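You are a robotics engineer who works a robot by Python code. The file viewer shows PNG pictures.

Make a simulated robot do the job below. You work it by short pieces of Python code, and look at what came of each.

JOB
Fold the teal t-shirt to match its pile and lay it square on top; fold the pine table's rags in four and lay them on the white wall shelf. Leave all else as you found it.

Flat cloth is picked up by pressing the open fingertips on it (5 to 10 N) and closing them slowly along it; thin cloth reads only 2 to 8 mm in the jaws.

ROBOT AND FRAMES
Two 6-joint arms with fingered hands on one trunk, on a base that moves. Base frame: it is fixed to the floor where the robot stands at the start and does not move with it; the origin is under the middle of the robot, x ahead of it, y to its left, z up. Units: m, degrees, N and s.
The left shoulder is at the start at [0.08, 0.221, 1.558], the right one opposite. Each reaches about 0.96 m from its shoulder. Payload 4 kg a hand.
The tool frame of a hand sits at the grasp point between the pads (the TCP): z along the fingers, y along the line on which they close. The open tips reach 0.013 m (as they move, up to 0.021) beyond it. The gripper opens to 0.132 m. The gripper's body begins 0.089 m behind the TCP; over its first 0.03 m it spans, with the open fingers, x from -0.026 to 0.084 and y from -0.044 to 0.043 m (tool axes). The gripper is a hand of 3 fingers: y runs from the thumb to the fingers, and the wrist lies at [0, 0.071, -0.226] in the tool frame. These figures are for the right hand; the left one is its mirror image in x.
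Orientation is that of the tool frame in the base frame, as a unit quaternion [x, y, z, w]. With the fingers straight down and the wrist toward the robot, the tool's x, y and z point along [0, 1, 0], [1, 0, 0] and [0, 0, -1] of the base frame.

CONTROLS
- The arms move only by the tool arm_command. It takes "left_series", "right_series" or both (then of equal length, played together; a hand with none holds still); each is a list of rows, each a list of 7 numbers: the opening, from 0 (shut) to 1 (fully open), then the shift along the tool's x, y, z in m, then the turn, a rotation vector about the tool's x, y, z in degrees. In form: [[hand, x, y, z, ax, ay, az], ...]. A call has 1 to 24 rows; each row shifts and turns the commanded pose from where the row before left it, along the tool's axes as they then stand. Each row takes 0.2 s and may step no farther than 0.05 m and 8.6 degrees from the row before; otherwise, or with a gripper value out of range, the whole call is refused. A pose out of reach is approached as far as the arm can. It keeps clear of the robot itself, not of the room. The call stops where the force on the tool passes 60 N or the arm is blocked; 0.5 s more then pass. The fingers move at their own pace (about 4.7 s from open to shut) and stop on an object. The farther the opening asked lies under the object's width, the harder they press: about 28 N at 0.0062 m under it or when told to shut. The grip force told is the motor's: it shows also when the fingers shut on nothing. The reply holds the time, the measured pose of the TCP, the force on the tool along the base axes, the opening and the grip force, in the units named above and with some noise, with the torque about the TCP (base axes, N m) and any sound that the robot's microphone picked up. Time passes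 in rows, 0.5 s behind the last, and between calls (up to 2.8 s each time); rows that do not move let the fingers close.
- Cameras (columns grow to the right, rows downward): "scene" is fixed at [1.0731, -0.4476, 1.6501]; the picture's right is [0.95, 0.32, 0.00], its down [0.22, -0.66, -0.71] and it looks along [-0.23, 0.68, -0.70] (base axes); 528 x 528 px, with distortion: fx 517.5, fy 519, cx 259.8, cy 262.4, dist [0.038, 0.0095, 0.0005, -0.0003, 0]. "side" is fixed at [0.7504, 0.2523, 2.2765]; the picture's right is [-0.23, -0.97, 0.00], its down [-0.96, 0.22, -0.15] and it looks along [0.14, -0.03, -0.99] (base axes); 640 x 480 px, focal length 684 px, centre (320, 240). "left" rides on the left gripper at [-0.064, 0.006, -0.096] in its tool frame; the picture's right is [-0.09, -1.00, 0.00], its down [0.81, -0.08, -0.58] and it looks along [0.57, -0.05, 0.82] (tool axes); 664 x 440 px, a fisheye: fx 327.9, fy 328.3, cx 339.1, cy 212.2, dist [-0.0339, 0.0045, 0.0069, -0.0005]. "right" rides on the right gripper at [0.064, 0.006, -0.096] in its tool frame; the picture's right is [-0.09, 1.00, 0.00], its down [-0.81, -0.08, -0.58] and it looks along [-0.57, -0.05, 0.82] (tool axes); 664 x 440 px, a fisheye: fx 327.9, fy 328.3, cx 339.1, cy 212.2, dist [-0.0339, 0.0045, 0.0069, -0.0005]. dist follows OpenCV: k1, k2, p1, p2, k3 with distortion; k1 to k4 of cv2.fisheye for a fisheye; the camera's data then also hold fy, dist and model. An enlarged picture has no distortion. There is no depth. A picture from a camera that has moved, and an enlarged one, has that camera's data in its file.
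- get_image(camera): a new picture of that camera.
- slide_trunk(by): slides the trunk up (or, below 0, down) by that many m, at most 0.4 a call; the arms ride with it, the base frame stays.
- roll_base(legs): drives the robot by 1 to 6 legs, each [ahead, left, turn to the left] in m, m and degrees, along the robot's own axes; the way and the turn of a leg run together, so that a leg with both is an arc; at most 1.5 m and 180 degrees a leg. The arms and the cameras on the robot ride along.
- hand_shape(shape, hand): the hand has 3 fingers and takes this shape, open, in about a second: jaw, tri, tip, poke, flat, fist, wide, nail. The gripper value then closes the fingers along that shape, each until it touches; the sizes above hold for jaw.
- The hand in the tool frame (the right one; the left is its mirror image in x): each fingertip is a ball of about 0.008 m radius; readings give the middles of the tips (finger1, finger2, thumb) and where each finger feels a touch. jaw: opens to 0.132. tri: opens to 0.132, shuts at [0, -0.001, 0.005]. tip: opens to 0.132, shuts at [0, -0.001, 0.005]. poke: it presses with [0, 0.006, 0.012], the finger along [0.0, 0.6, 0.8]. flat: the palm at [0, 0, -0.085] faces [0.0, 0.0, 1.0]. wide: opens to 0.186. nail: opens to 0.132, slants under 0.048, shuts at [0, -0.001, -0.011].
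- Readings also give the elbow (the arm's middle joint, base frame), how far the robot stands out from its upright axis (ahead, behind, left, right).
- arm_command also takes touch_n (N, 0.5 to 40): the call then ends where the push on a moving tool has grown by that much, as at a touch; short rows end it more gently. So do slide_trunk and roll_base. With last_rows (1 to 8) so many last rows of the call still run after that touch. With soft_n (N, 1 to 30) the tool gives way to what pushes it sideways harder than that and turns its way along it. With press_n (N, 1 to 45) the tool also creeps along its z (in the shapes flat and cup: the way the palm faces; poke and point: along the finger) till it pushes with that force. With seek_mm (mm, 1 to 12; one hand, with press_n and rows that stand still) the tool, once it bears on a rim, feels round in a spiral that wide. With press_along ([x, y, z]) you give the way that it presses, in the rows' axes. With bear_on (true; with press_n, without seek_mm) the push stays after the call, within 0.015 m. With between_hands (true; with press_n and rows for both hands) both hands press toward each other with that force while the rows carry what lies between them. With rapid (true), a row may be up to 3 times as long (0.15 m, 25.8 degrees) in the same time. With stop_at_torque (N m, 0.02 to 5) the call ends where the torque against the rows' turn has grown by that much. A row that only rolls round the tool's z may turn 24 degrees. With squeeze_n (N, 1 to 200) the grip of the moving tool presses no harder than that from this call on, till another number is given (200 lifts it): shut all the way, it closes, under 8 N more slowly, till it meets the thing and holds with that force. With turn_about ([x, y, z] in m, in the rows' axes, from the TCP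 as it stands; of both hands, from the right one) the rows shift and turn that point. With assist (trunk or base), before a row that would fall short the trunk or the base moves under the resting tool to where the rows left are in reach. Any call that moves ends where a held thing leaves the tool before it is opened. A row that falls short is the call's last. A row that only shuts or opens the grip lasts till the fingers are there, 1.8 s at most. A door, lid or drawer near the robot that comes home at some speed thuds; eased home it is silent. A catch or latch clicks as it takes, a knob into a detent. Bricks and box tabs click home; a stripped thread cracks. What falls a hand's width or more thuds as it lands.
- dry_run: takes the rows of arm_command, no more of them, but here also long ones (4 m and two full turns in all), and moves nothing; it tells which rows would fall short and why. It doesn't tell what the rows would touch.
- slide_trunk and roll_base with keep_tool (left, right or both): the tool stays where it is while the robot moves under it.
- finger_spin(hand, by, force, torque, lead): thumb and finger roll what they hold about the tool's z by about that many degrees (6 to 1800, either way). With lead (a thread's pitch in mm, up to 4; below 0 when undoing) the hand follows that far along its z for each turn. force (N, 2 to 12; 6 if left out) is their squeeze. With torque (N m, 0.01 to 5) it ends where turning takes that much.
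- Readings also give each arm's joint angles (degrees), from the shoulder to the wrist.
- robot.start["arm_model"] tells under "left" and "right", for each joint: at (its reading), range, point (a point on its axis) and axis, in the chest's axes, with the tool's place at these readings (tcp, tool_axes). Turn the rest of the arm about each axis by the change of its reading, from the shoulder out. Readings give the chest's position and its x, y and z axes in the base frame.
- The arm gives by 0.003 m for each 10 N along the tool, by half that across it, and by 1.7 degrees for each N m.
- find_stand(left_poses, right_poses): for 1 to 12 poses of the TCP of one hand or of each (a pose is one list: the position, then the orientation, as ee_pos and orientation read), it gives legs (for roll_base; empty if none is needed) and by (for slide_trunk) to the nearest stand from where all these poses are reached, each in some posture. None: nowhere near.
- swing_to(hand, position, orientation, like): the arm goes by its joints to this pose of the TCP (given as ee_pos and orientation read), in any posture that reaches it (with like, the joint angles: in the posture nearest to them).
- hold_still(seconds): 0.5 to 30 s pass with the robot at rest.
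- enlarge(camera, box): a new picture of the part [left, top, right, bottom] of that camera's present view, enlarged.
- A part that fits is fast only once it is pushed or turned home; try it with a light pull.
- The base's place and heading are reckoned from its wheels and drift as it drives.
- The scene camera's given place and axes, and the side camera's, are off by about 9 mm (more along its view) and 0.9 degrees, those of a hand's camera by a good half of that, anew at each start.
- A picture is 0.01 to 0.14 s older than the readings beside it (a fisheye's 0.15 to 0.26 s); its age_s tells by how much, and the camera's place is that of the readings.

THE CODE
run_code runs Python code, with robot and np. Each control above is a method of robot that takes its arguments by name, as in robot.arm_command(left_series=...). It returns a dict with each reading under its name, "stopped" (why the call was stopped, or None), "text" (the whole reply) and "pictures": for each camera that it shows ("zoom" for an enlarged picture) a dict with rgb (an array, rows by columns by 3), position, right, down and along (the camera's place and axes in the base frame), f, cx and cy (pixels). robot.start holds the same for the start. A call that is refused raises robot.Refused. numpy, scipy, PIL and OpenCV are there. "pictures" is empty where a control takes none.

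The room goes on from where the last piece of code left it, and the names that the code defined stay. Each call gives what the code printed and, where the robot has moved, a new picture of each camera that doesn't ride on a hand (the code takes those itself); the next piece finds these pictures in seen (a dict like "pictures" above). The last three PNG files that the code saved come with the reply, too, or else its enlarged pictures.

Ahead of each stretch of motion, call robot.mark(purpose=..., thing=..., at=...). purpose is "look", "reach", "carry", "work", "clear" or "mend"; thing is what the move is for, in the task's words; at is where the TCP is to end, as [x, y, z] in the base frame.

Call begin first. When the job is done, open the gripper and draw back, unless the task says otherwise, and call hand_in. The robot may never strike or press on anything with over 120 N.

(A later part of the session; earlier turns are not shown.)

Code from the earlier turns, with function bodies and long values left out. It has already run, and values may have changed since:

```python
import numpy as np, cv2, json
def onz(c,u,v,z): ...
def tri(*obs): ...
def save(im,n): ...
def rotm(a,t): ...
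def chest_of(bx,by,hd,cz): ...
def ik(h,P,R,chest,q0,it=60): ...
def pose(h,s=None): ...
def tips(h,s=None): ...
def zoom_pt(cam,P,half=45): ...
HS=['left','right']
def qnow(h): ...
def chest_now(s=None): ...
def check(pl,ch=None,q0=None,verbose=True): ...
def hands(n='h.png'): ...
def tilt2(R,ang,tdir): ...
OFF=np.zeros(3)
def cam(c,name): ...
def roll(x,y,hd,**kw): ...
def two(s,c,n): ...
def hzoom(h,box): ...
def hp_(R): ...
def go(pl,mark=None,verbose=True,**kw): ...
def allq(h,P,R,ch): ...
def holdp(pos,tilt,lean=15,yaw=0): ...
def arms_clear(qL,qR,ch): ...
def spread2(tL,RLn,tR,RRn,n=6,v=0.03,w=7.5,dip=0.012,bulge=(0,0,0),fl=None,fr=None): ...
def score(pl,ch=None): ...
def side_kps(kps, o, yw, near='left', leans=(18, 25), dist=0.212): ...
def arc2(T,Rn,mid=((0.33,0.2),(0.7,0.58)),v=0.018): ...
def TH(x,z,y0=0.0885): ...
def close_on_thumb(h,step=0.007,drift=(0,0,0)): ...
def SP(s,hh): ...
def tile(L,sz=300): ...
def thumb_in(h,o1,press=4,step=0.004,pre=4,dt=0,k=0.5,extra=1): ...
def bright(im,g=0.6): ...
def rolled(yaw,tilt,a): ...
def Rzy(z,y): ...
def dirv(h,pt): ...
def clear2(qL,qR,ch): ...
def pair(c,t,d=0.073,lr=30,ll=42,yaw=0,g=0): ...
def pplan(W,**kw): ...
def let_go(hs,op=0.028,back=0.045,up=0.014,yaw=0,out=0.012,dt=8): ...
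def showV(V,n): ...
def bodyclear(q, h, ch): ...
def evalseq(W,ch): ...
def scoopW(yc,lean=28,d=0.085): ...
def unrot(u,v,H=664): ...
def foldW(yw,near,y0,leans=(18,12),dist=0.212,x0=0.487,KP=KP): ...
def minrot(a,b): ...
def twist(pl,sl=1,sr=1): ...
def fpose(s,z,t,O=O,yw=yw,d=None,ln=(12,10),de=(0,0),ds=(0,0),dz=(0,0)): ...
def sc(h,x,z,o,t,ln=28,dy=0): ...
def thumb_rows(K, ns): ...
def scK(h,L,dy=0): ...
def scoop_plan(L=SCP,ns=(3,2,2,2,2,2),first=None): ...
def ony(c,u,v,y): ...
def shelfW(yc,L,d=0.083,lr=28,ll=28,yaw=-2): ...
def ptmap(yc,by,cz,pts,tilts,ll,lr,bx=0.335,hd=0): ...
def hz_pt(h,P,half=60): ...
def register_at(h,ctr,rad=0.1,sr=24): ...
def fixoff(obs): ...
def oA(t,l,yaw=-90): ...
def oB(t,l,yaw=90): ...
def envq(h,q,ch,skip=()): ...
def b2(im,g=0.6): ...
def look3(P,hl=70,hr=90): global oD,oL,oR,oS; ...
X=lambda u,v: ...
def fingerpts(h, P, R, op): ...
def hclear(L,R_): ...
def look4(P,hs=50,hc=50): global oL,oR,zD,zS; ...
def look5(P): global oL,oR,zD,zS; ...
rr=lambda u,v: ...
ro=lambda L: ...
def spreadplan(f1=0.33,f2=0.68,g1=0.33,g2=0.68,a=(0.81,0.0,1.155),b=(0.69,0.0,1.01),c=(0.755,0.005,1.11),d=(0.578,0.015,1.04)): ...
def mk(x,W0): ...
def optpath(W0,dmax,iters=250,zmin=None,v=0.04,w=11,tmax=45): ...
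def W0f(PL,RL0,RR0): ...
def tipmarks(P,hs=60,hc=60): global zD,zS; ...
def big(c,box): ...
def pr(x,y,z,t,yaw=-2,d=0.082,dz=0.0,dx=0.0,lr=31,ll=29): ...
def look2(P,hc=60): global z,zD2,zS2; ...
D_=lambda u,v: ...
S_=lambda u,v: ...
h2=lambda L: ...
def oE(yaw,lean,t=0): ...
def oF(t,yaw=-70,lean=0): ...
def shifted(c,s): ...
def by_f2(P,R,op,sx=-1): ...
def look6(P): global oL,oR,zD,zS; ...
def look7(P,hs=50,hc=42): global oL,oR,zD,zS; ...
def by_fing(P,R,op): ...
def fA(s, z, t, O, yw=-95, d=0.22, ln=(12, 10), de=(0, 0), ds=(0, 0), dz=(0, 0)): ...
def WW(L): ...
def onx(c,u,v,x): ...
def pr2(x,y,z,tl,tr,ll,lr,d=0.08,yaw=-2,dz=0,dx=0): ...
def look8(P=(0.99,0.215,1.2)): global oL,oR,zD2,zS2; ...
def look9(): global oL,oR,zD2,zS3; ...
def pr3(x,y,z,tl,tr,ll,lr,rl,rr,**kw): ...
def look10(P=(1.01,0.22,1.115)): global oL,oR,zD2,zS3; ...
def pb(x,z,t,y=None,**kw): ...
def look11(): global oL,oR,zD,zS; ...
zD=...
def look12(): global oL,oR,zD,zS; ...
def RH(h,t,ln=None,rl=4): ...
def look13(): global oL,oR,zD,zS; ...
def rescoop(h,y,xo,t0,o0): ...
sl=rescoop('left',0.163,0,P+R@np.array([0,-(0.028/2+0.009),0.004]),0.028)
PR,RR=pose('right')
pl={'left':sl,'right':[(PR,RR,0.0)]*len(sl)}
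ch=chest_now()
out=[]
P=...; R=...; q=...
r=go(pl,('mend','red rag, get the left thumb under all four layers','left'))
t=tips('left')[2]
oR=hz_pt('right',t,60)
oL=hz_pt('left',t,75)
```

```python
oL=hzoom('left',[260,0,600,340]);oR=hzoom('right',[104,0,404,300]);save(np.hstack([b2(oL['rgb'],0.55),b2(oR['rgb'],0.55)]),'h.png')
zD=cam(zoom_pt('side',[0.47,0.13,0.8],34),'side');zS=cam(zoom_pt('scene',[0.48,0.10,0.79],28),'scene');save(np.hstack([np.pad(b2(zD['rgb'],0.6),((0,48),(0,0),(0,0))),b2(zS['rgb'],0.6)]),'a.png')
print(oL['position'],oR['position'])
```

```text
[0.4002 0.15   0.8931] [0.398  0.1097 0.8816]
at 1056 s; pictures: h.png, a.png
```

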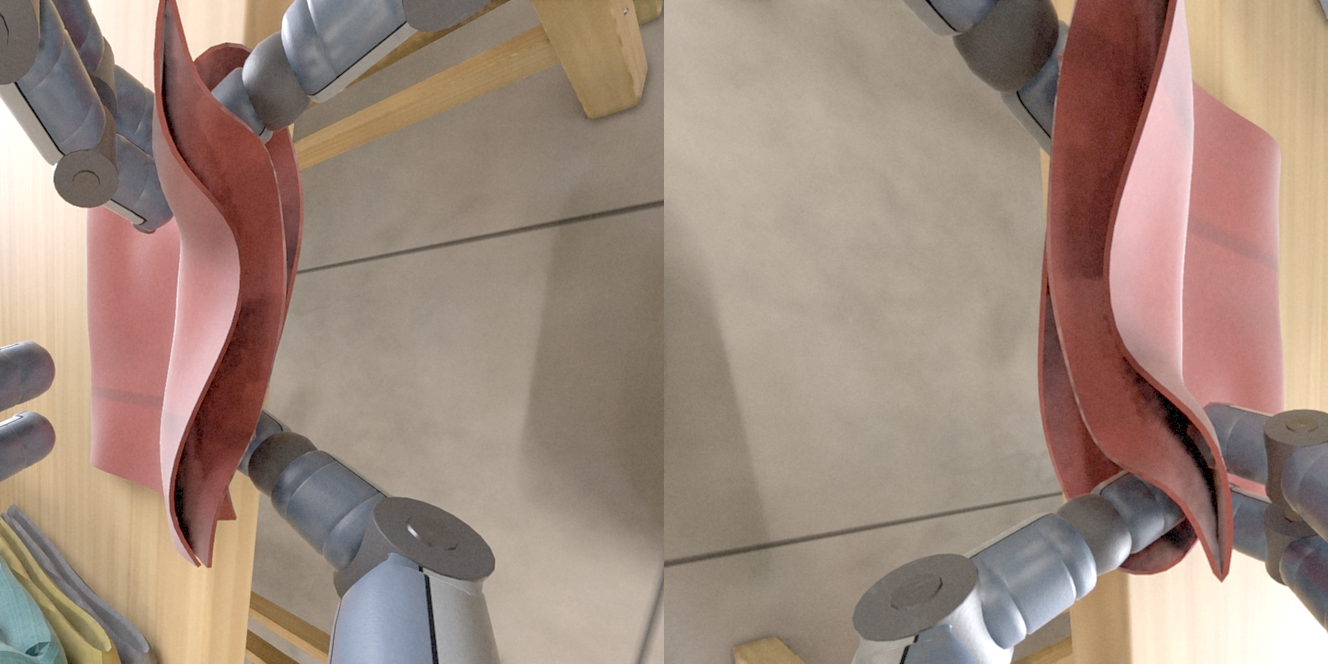

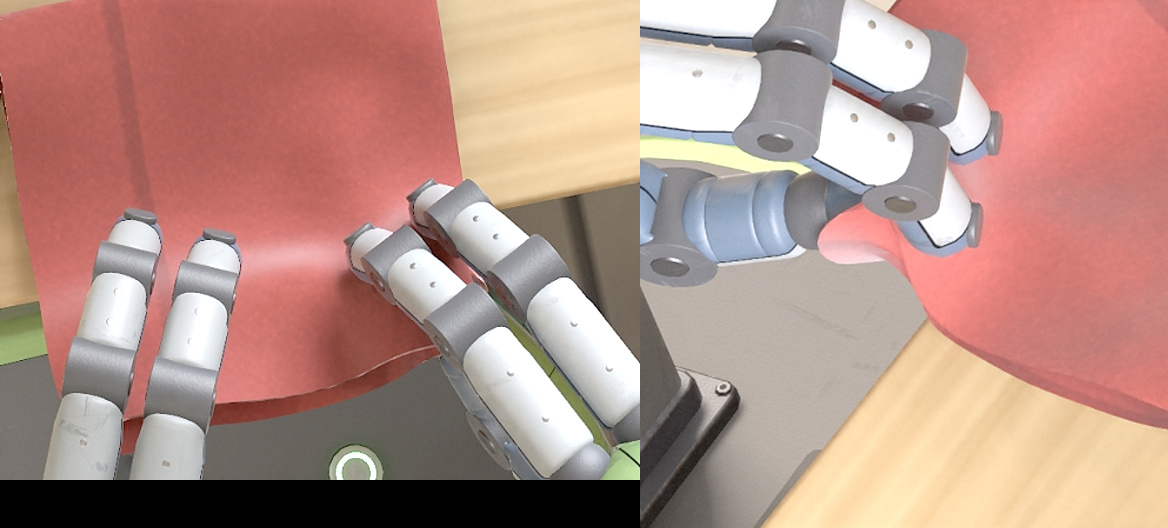

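```python
pl=close_on_thumb('left',step=0.0055,drift=(0.004,0,0.001))
r=go(pl,('mend','red rag, grip all four layers','left'));print(r['left_fingertips'])
P,R=pose('right');t0=P+R@np.array([0,-0.009,0.004]);y=0.086
K=[(t0,R,0.0),(t0+[-0.008,0,-0.002],R,0.02),(np.array([0.455,y,0.792]),RH('right',55),0.036),(np.array([0.428,y,0.780]),RH('right',55),0.053),(np.array([0.422,y,0.748]),RH('right',58),0.072),(np.array([0.440,y,0.728]),RH('right',61),0.083)]
sr=thumb_rows(K,[4,3,3,4,3]);PL,RL=pose('left');print(min(hclear((PL,RL,0),(a[0],a[1],a[2]*0.132))[0] for a in sr))
r=go({'right':sr},('mend','red rag, get the right thumb under all four layers','right'))
if r:
    look13();oL=hzoom('left',[260,0,600,340]);oR=hzoom('right',[144,0,444,300]);save(np.hstack([b2(oL['rgb'],0.55),b2(oR['rgb'],0.55)]),'h.png');print(tips('left').round(4),tips('right').round(4))
```

```text
rows 10 bad [] 0 margin {'left': (51, 0, 7)} dq {'left': 1} arms (np.float64(0.005), 'cam', 'cam', 3) env (np.float64(0.052), 'L', 'fing', 'pile', 0) qend {'left': [-56, -14, 70, -2, -34, 34]}
t 1059.3 stopped None
  left [0.4855 0.1646 0.8058] F [0.5, 2.5, 0.1] open 0.0 ff 28.2 q [-56.7, -14.7, 0.0, 70.1, -2.8, -34.0, 35.4]
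  right [0.4889 0.0869 0.8058] F [1.2, 1.5, -1.9] open 0.0118 ff 27.9 q [-8.2, -26.4, 0.0, 78.2, 21.8, -38.5, -26.5]
  >> ["left joints allow a turn about the tool's z of: [130.0, -110.0]"]
[[-0.0127, 0.0058, 0.0057], [0.0129, 0.0066, 0.0062], [0.0005, -0.0118, 0.0064]]
(0.0059, 'cam', 'cam')
rows 17 bad [] 0 margin {'right': (34, 1, 9)} dq {'right': 3} arms (np.float64(0.006), 'cam', 'cam', 2) env (np.float64(0.054), 'L', 'fing', 'pile', 0) qend {'right': [-14, -25, 65, 30, -20, -32]}
t 1063.4 stopped None
  left [0.4856 0.1647 0.8056] F [0.6, 2.5, -0.5] open 0.0 ff 28.4 q [-56.7, -14.7, 0.0, 70.1, -2.8, -34.0, 35.4]
  right [0.4594 0.0871 0.7738] F [0.6, 2.2, -2.1] open 0.0825 ff 0.1 q [-15.6, -25.3, 0.0, 65.5, 29.1, -19.6, -29.8]
  >> ["right joints allow a turn about the tool's z of: [90.0, 0.0]"]
[[0.4875 0.1504 0.8099]
 [0.4991 0.1728 0.8057]
 [0.4834 0.1634 0.7941]] [[0.4817 0.102  0.8166]
 [0.4906 0.0799 0.814 ]
 [0.4401 0.0863 0.7278]]
at 1063 s; pictures: scene, side, a.png, h.png
```

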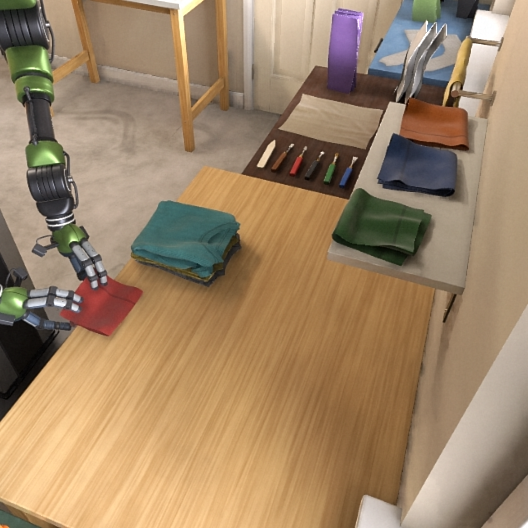

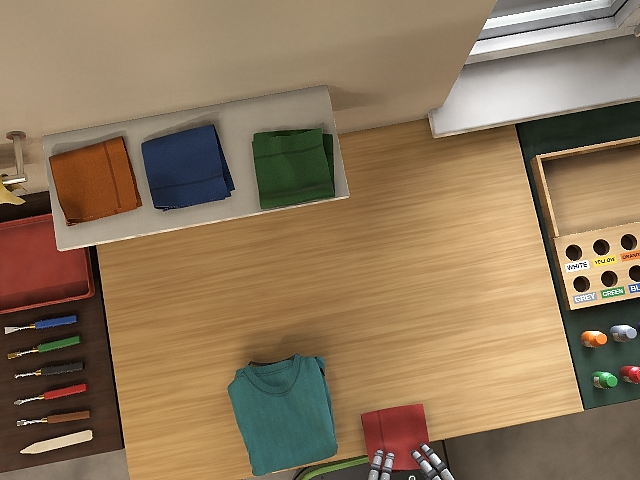

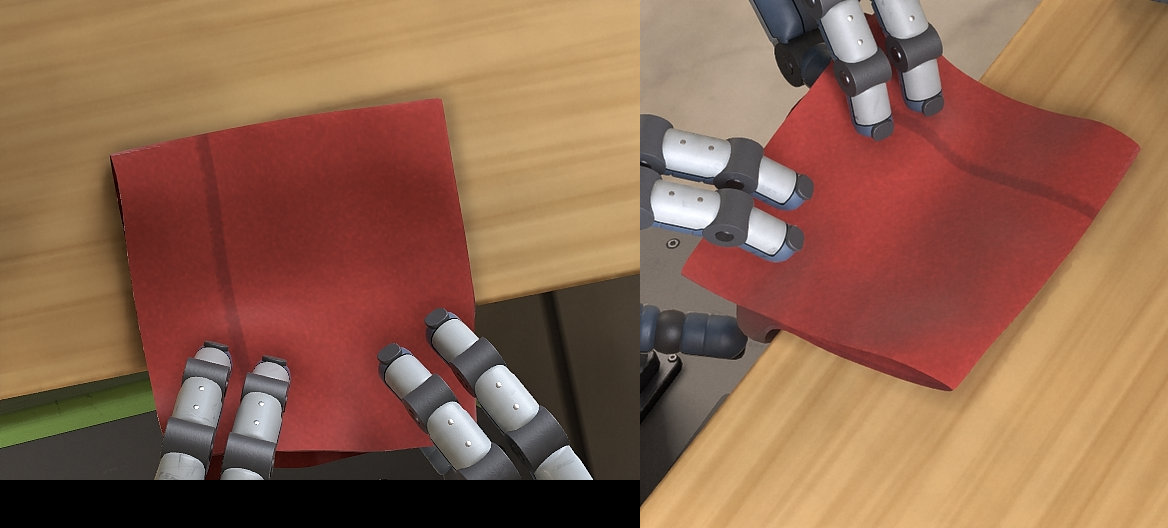

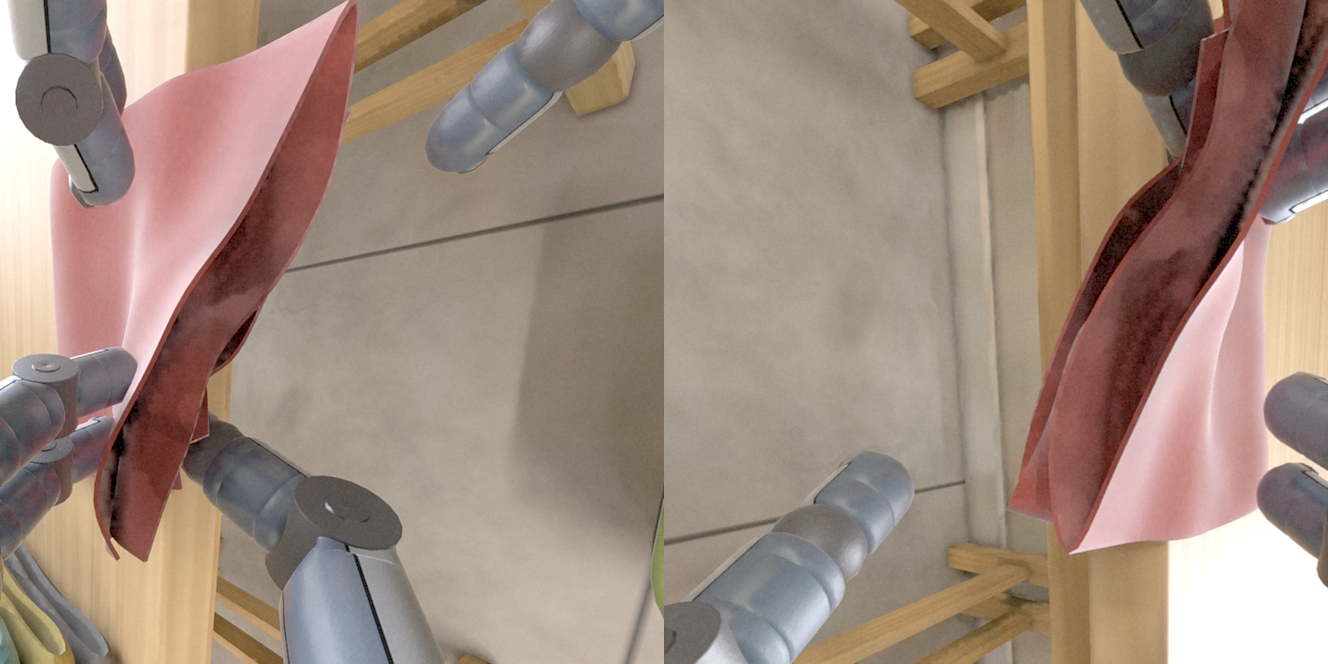

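```python
print('lower crease end',tri((oR,1010-664,506),(zS,741-640,330)),tri((oR,1010-664,506),(zS,750-640,338)),tri((oR,1010-664,506),(zS,737-640,318)))
print('top crease end',tri((oR,1070-664,552),(zS,681-640,273),(oL,354,2)))
print('lower edge',[[onx(oR,u-664,v,x).round(3) for x in (0.455,0.465,0.475)] for u,v in ((1030,430),(1060,330))])
print('crease',[onz(zD,u,v,0.79).round(3) for u,v in ((110,156),(442,98),(476,320))])
```

```text
lower crease end (array([0.4573, 0.0744, 0.7526]), [0.0039, 0.0039]) (array([0.4609, 0.0735, 0.7497]), [0.0036, 0.0036]) (array([0.4543, 0.0763, 0.7558]), [0.003, 0.003])
top crease end (array([0.4412, 0.0734, 0.7822]), [0.0025, 0.0048, 0.0025])
lower edge [[array([0.455, 0.097, 0.764]), array([0.465, 0.096, 0.757]), array([0.475, 0.095, 0.749])], [array([0.455, 0.118, 0.774]), array([0.465, 0.119, 0.767]), array([0.475, 0.12 , 0.76 ])]]
crease [array([0.576, 0.186, 0.79 ]), array([0.568, 0.052, 0.79 ]), array([0.483, 0.06 , 0.79 ])]
at 1063 s; pictures: none, as the robot has not moved
```

```python
P,R=pose('right');t0=P+R@np.array([0,-(0.083/2+0.009),0.004]);y=0.0865
K=[(t0,R,0.083)]+[(np.array([x,y,z]),RH('right',t),o) for x,z,o,t in ((0.474,0.728,0.083,63),(0.480,0.745,0.07,62),(0.479,0.768,0.056,59),(0.478,0.785,0.046,57),(0.481,0.794,0.042,56))]
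sr=thumb_rows(K,[3,3,3,2,2]);print(min(hclear((PL,RL,0),(a[0],a[1],a[2]*0.132))[0] for a in sr))
r=go({'right':sr},('mend','red rag, get the right thumb under all four layers','right'))
if r:
    look13();oL=hzoom('left',[260,0,600,340]);oR=hzoom('right',[144,0,444,300]);save(np.hstack([b2(oL['rgb'],0.55),b2(oR['rgb'],0.55)]),'h.png');print(tips('left').round(4),tips('right').round(4))
```

```text
(0.0059, 'cam', 'cam')
rows 13 bad [] 0 margin {'right': (39, 1, 10)} dq {'right': 4} arms (np.float64(0.007), 'cam', 'cam', 8) env (np.float64(0.054), 'L', 'fing', 'pile', 0) qend {'right': [-8, -27, 82, 21, -40, -25]}
t 1066.5 stopped None
  left [0.4855 0.1647 0.8056] F [0.5, 2.7, -0.3] open 0.0 ff 28.2 q [-56.7, -14.7, 0.0, 70.1, -2.8, -34.0, 35.4]
  right [0.4942 0.0866 0.8219] F [1.1, 1.7, -2.9] open 0.0437 ff 0.1 q [-8.8, -27.8, 0.0, 82.0, 20.2, -39.3, -24.2]
  >> ["right joints allow a turn about the tool's z of: [170.0, -170.0]"]
[[0.4874 0.1504 0.8099]
 [0.499  0.1728 0.8057]
 [0.4833 0.1634 0.7941]] [[0.509  0.1019 0.8459]
 [0.518  0.0783 0.841 ]
 [0.4807 0.0864 0.7932]]
at 1067 s; pictures: scene, side, a.png, h.png
```

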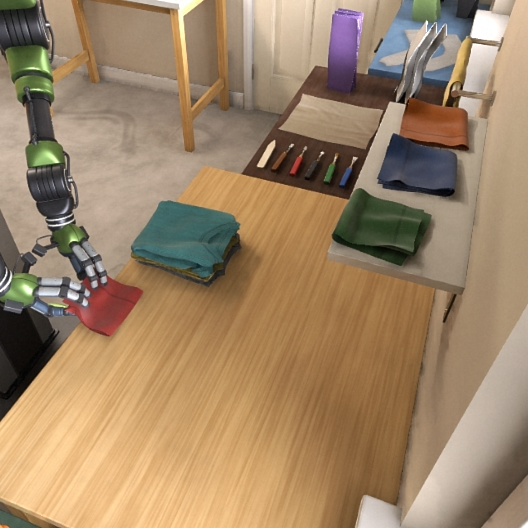

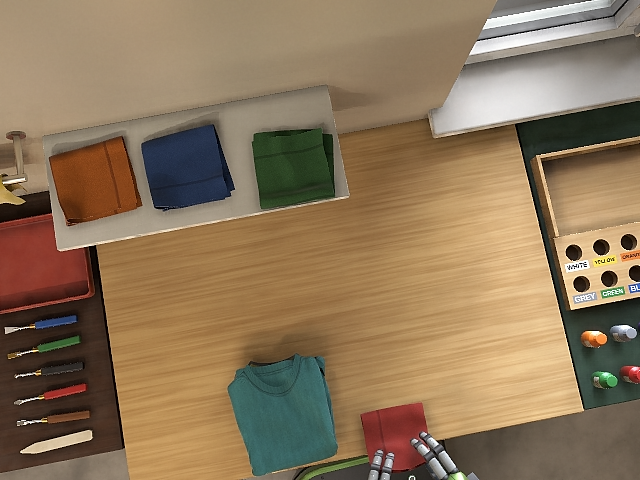

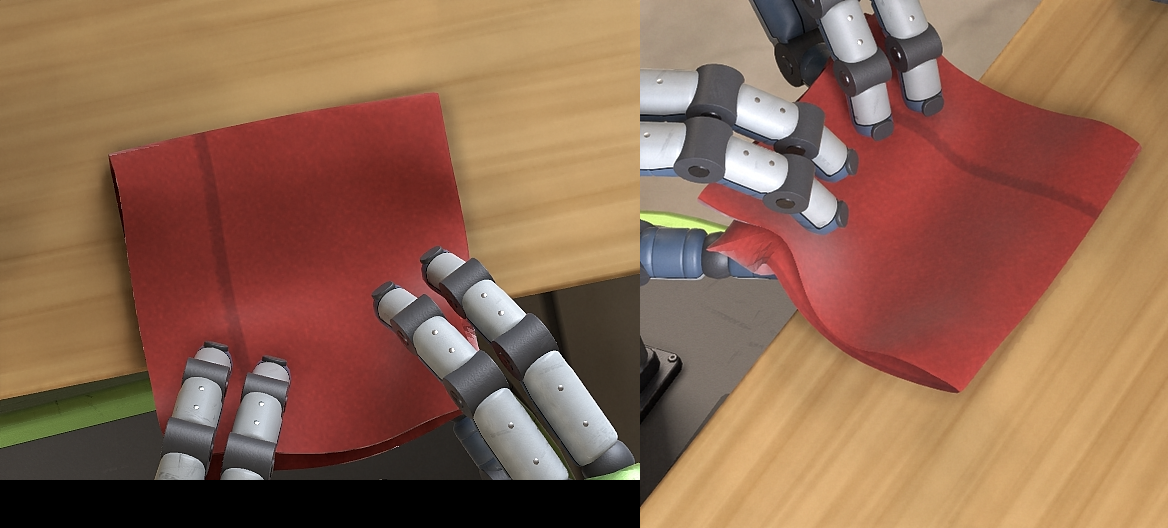

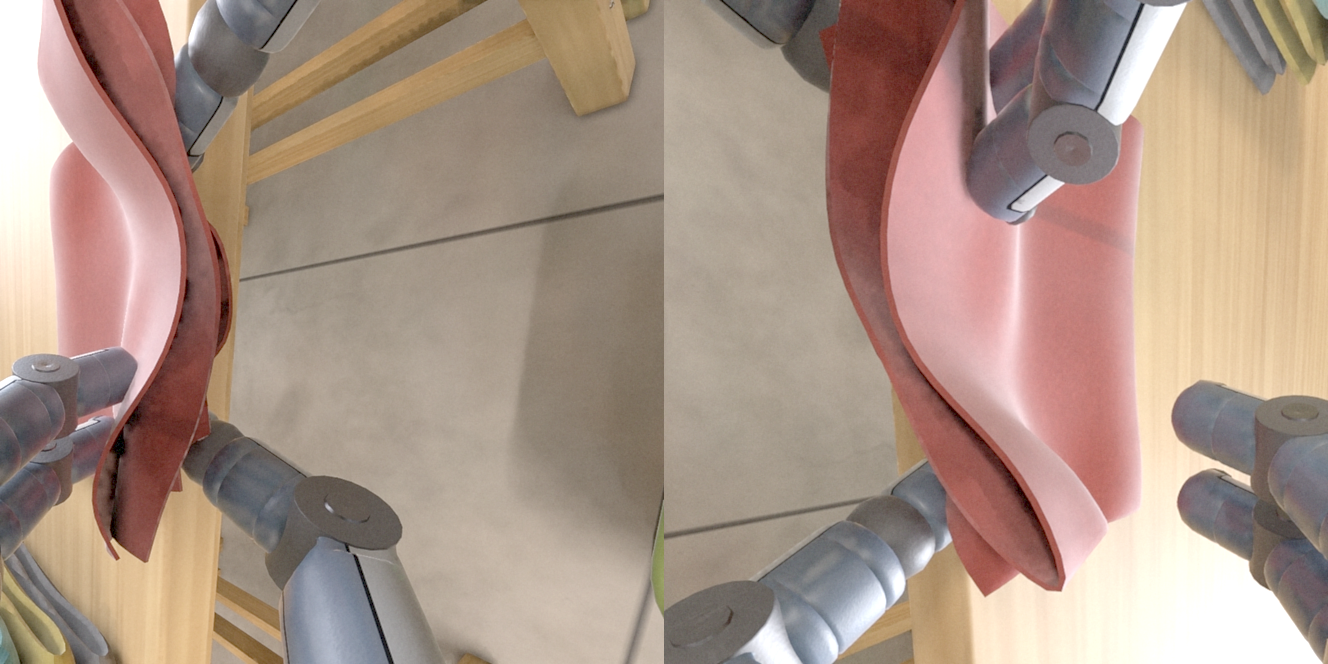

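```python
pl=close_on_thumb('right',step=0.0055,drift=(-0.004,0,0.0))
r=go(pl,('reach','red rag, grip the folded square','right'));print(r['right_fingertips'])
look13();print(tips('left').round(4),tips('right').round(4))
```

```text
rows 10 bad [] 0 margin {'right': (39, 1, 0)} dq {'right': 1} arms (np.float64(0.006), 'cam', 'cam', 6) env (np.float64(0.054), 'L', 'fing', 'pile', 0) qend {'right': [-9, -27, 77, 22, -36, -26]}
t 1068.7 stopped None
  left [0.4855 0.1647 0.8057] F [0.3, 2.5, -0.1] open 0.0 ff 27.9 q [-56.7, -14.7, 0.0, 70.1, -2.8, -34.0, 35.4]
  right [0.4784 0.0859 0.8031] F [1.5, 2.1, -1.9] open 0.0087 ff 27.7 q [-9.7, -27.5, 0.0, 77.5, 21.9, -35.1, -25.6]
  >> ["right joints allow a turn about the tool's z of: [160.0, -170.0]"]
[[0.0118, 0.008, 0.0034], [-0.0122, 0.0094, 0.0031], [0.0001, -0.0088, 0.0019]]
[[0.4874 0.1504 0.81  ]
 [0.499  0.1728 0.8058]
 [0.4833 0.1634 0.7942]] [[0.4813 0.0985 0.8101]
 [0.49   0.0762 0.8074]
 [0.4751 0.0863 0.7947]]
at 1069 s; pictures: scene, side, h.png, a.png
```

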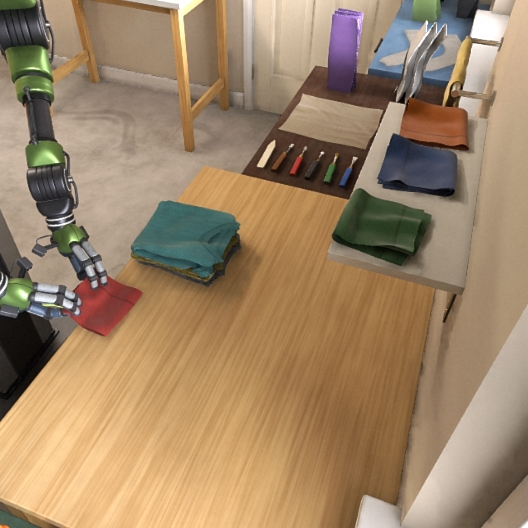

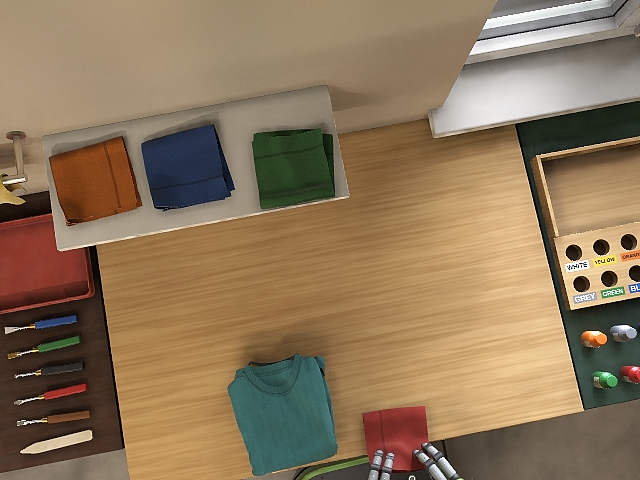

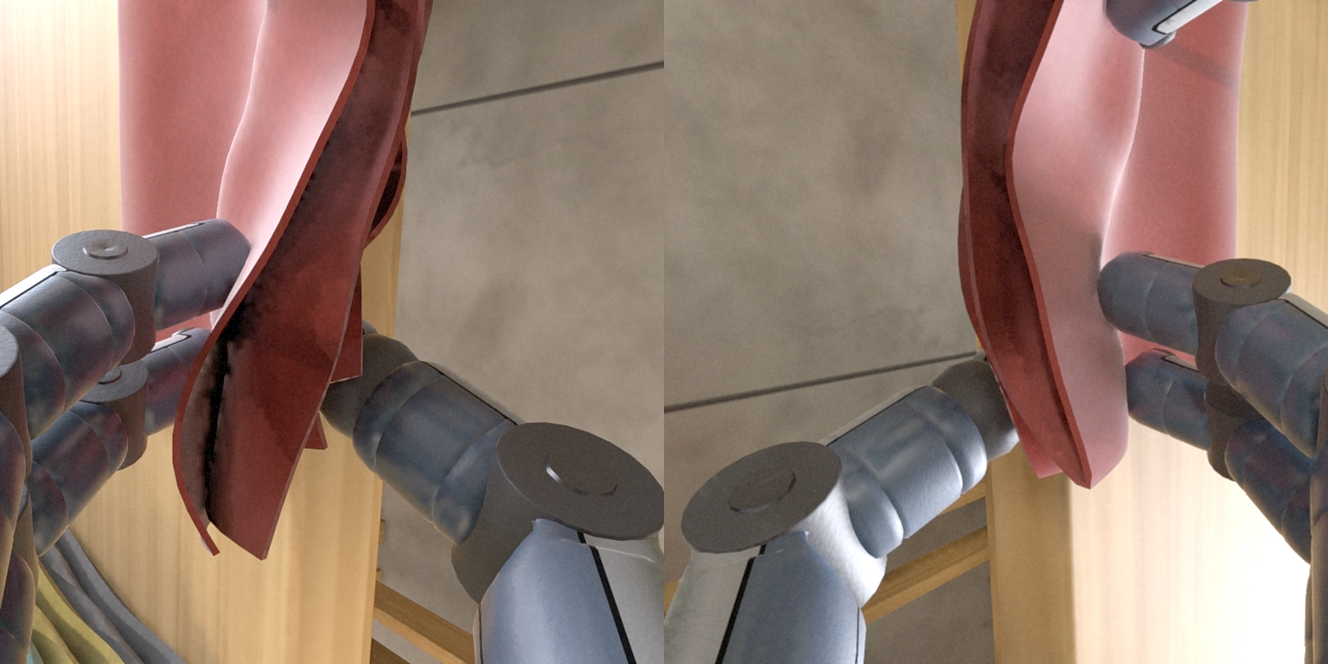

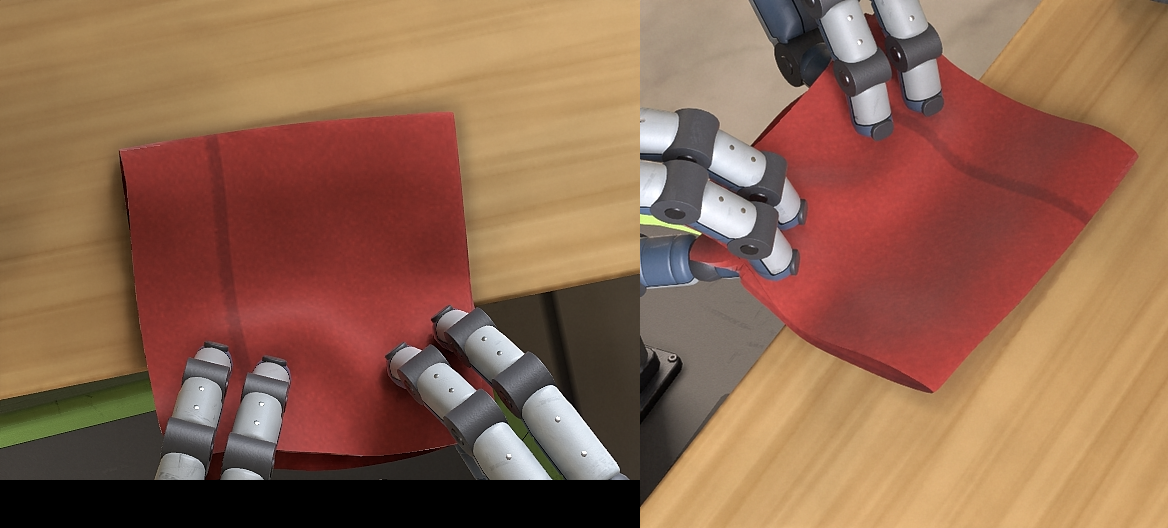

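```python
G0={h:pose(h) for h in HS};C0=(G0['left'][0]+G0['right'][0])/2
def rigid(x,y,z,t,dyaw=3.0):
    M=rotm([0,0,1],np.radians(dyaw))@tilt2(np.eye(3),t-56,-5)
    return tuple((np.array([x,y,z])+M@(G0[h][0]-C0),M@G0[h][1],0) for h in HS)
L=[rigid(0.495,0.126,0.845,57,0),rigid(0.55,0.135,0.93,58,1),rigid(0.68,0.17,1.09,60,2),rigid(0.80,0.205,1.21,62,3),rigid(0.865,0.215,1.245,62,3)]
pl=pplan(L,v=0.03)
print(evalseq(WW([rigid(*k) for k in ((1.02,0.215,1.245,62),(1.09,0.215,1.20,58),(1.07,0.215,1.175,50),(1.04,0.215,1.137,38),(0.97,0.215,1.15,45))]),chest_of(0.32,0.21,0,1.5775)))
r=go(pl,('carry','red rag, to the wall shelf','left'))
if r and not r['stopped']:
    zS=cam(zoom_pt('scene',[0.87,0.215,1.2],60),'scene');zD=cam(zoom_pt('side',[0.87,0.215,1.2],55),'side');two(zD,zS,'a.png');p=hands('b.png')
```

```text
(6, 0.006, 0.069, 93)
rows 22 bad [] 0 margin {'left': (14, 4, 19), 'right': (14, 4, 19)} dq {'left': 6, 'right': 6} arms (np.float64(0.006), 'cam', 'cam', 0) env (np.float64(0.05), 'L', 'fing', 'pile', 1) qend {'left': [-10, 22, 102, 13, -101, -6], 'right': [-12, 22, 101, 11, -101, -6]}
t 1074.5 stopped None
  left [0.8659 0.2549 1.2465] F [0.3, 2.9, -1.5] open 0.0 ff 28.1 q [-10.3, 21.1, 0.0, 104.0, 12.6, -101.8, -5.7]
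  right [0.8643 0.1751 1.2432] F [1.2, 2.1, -2.5] open 0.0091 ff 27.6 q [-12.1, 21.5, 0.0, 102.9, 11.7, -101.4, -6.1]
  >> ["left joints allow a turn about the tool's z of: [160.0, -180.0]", "right joints allow a turn about the tool's z of: [180.0, -160.0]"]
at 1075 s; pictures: scene, side, a.png, b.png
```

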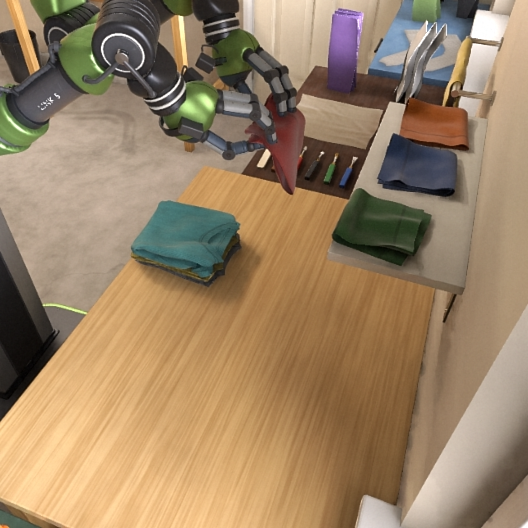

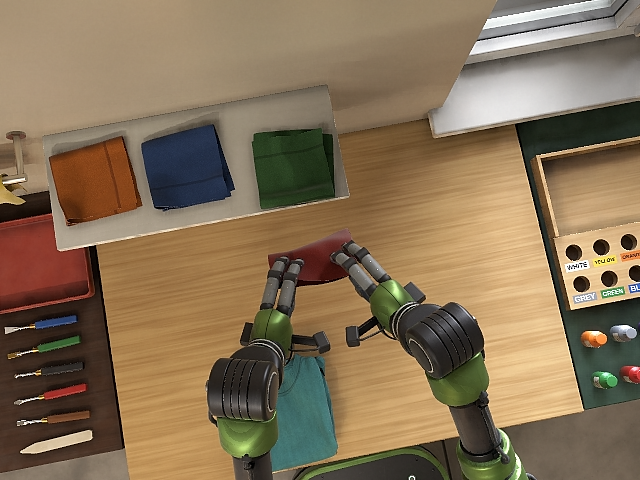

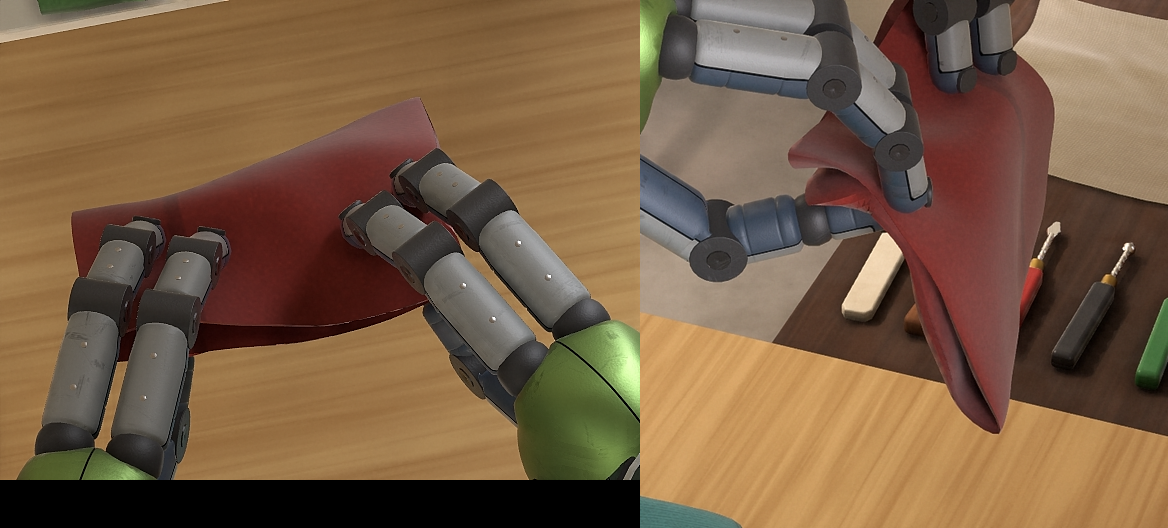

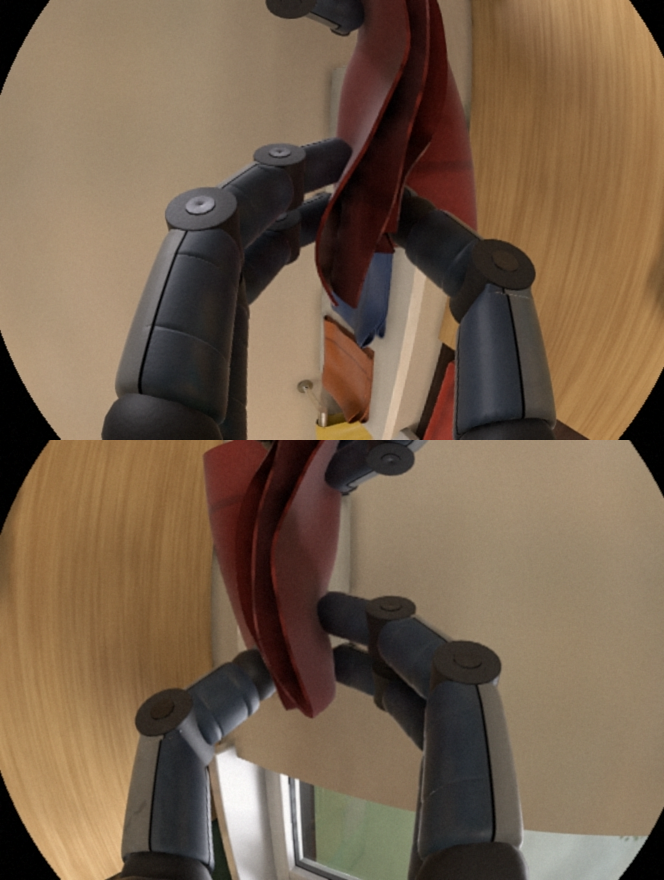

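```python
print('right crease corner',tri((zD,420,98),(zS,998-640,432)))
robot.mark(purpose='carry',thing='red rag, to the wall shelf',at=[1.0,0.255,1.246])
r=roll(0.30,0.21,0)
tipmarks([1.03,0.215,1.19],hs=60,hc=75)
```

```text
right crease corner (array([0.9117, 0.1532, 1.1705]), [0.0003, 0.0003])
t 1076.2 stopped None
  left [0.9937 0.2559 1.2484] F [1.0, 2.9, -1.5] open 0.0 ff 28.1 q [-10.3, 21.0, 0.0, 104.3, 12.6, -101.8, -5.7]
  right [0.9919 0.1757 1.2452] F [1.7, 2.0, -2.4] open 0.0091 ff 28.0 q [-12.1, 21.4, 0.0, 103.3, 11.7, -101.6, -6.2]
[0.297, 0.2104, -0.3] []
left [[232.0, 287.0], [168.0, 275.0], [204.0, 312.0]] [[885.0, 75.0], [918.0, 59.0], [877.0, 92.0]]
right [[371.0, 264.0], [420.0, 228.0], [404.0, 277.0]] [[853.0, 141.0], [867.0, 178.0], [832.0, 189.0]]
at 1077 s; pictures: scene, side, a.png
```

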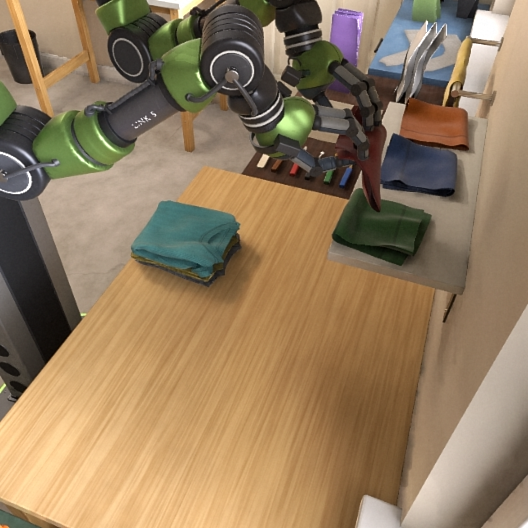

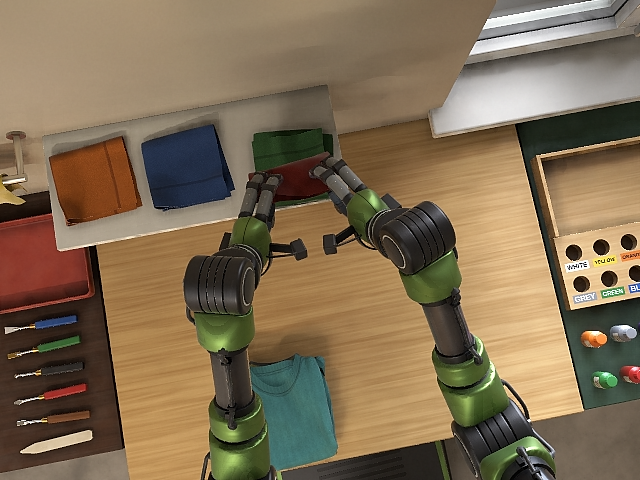

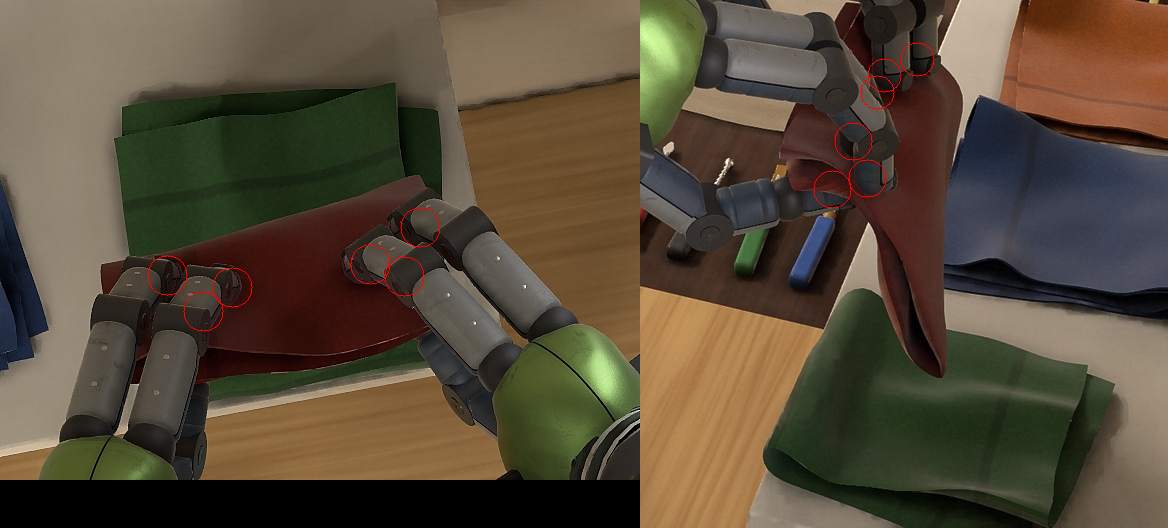

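```python
tl,tr=tips('left'),tips('right')
s=fixoff([(zD,tl[0],224,286),(zD,tl[1],162,274),(zD,tr[0],361,262),(zD,tr[1],410,226),(zS,tl[0],890-640,76),(zS,tl[1],923-640,60),(zS,tr[1],872-640,179)])
OFF[:2]+=s;print(OFF)
zS=cam(zoom_pt('scene',[1.03,0.215,1.19],75),'scene');zD=cam(zoom_pt('side',[1.03,0.215,1.19],60),'side');two(zD,zS,'a.png')
print('green',[onz(zD,u,v,z).round(4) for u,v,z in ((115,138,1.098),(395,83,1.108),(438,110,1.093),(123,106,1.095),(300,380,1.102))])
print('red right corner',tri((zD,420,176),(zS,943-640,377)))
print('red left',[onz(zD,102,264,z).round(3) for z in (1.16,1.2,1.23)])
print('roll top',[onz(zS,u-640,v,z).round(3) for u,v,z in ((860,290,1.118),(790,445,1.115))])
```

```text
shift [-0.0016 -0.0025] res [-0.0005  0.0005 -0.0001 -0.0006 -0.0005 -0.0002  0.0001  0.0008 -0.     -0.      0.0011 -0.0001  0.0005 -0.0006 -0.0011  0.0004 -0.0006 -0.0011  0.0001
 -0.0007 -0.0011]
[-0.0076 -0.0103  0.    ]
green [array([1.1093, 0.2755, 1.098 ]), array([1.1038, 0.1501, 1.108 ]), array([1.0922, 0.133 , 1.093 ]), array([1.1238, 0.2692, 1.095 ]), array([0.9843, 0.2193, 1.102 ])]
red right corner (array([1.0462, 0.1538, 1.169 ]), [0.0022, 0.0022])
red left [array([1.038, 0.29 , 1.16 ]), array([1.028, 0.288, 1.2  ]), array([1.02 , 0.287, 1.23 ])]
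roll top [array([0.998, 0.271, 1.118]), array([0.99 , 0.153, 1.115])]
at 1077 s; pictures: a.png
```

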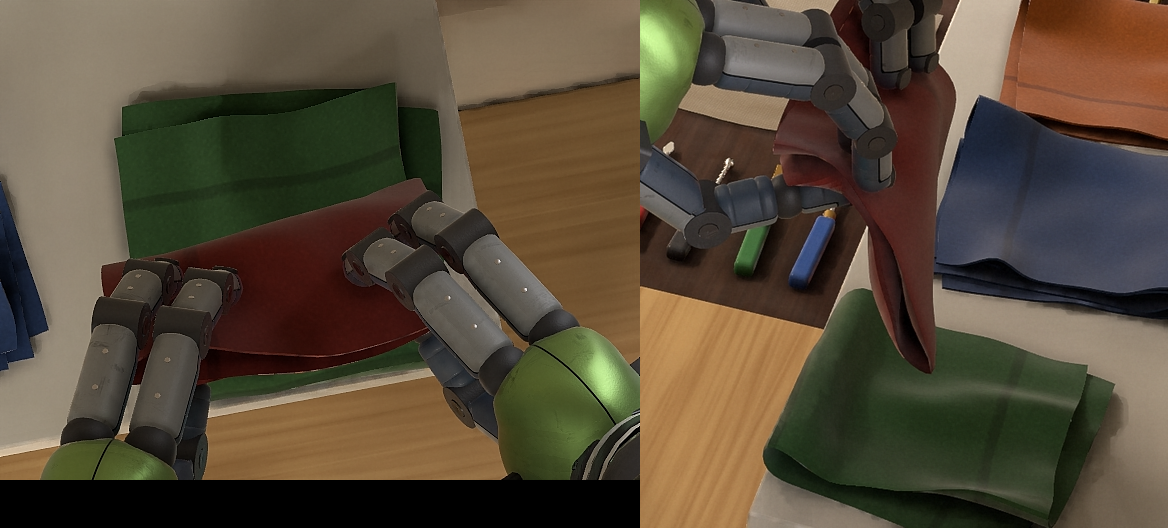

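```python
yr=0.210
L=[rigid(1.045,0.213,1.24,62),rigid(1.088,yr,1.218,62),rigid(1.094,yr,1.197,60),rigid(1.072,yr,1.181,55),rigid(1.051,yr,1.166,48),rigid(1.038,yr,1.152,43),rigid(1.034,yr,1.141,40)]
pl=pplan(L,v=0.014);r=go(pl,('carry','red rag, onto the green one on the wall shelf','left'))
def look14():
    global zS,zD,oL,oR
    zS=cam(zoom_pt('scene',[1.05,0.215,1.125],62),'scene');zD=cam(zoom_pt('side',[1.05,0.215,1.11],56),'side');save(np.hstack([np.pad(b2(zD['rgb'],0.7),((0,48),(0,0),(0,0))),b2(zS['rgb'],0.65)]),'a.png')
    oL=hzoom('left',[224,0,584,360]);oR=hzoom('right',[80,0,440,360]);save(np.hstack([b2(oL['rgb'],0.7),b2(oR['rgb'],0.7)]),'h.png')
if r: look14()
```

```text
rows 17 bad [] 0 margin {'left': (11, 4, 16), 'right': (12, 4, 15)} dq {'left': 4, 'right': 4} arms (np.float64(0.006), 'cam', 'cam', 2) env (np.float64(-0.003), 'R', 'fing', 'green', 16) qend {'left': [-9, 35, 69, 16, -104, -5], 'right': [-9, 35, 70, 17, -103, -6]}
t 1081.0 stopped None
  left [1.0392 0.2495 1.1402] F [0.1, 1.3, -0.2] open 0.0 ff 28.8 q [-9.0, 34.7, 0.0, 71.0, 16.4, -104.3, -4.9]
  right [1.0355 0.1709 1.1378] F [1.0, 1.0, -0.8] open 0.0087 ff 27.8 q [-9.3, 34.5, 0.0, 71.0, 16.7, -104.2, -6.1]
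  >> ["left joints allow a turn about the tool's z of: [160.0, -170.0]", "right joints allow a turn about the tool's z of: [170.0, -160.0]"]
at 1081 s; pictures: scene, side, a.png, h.png
```

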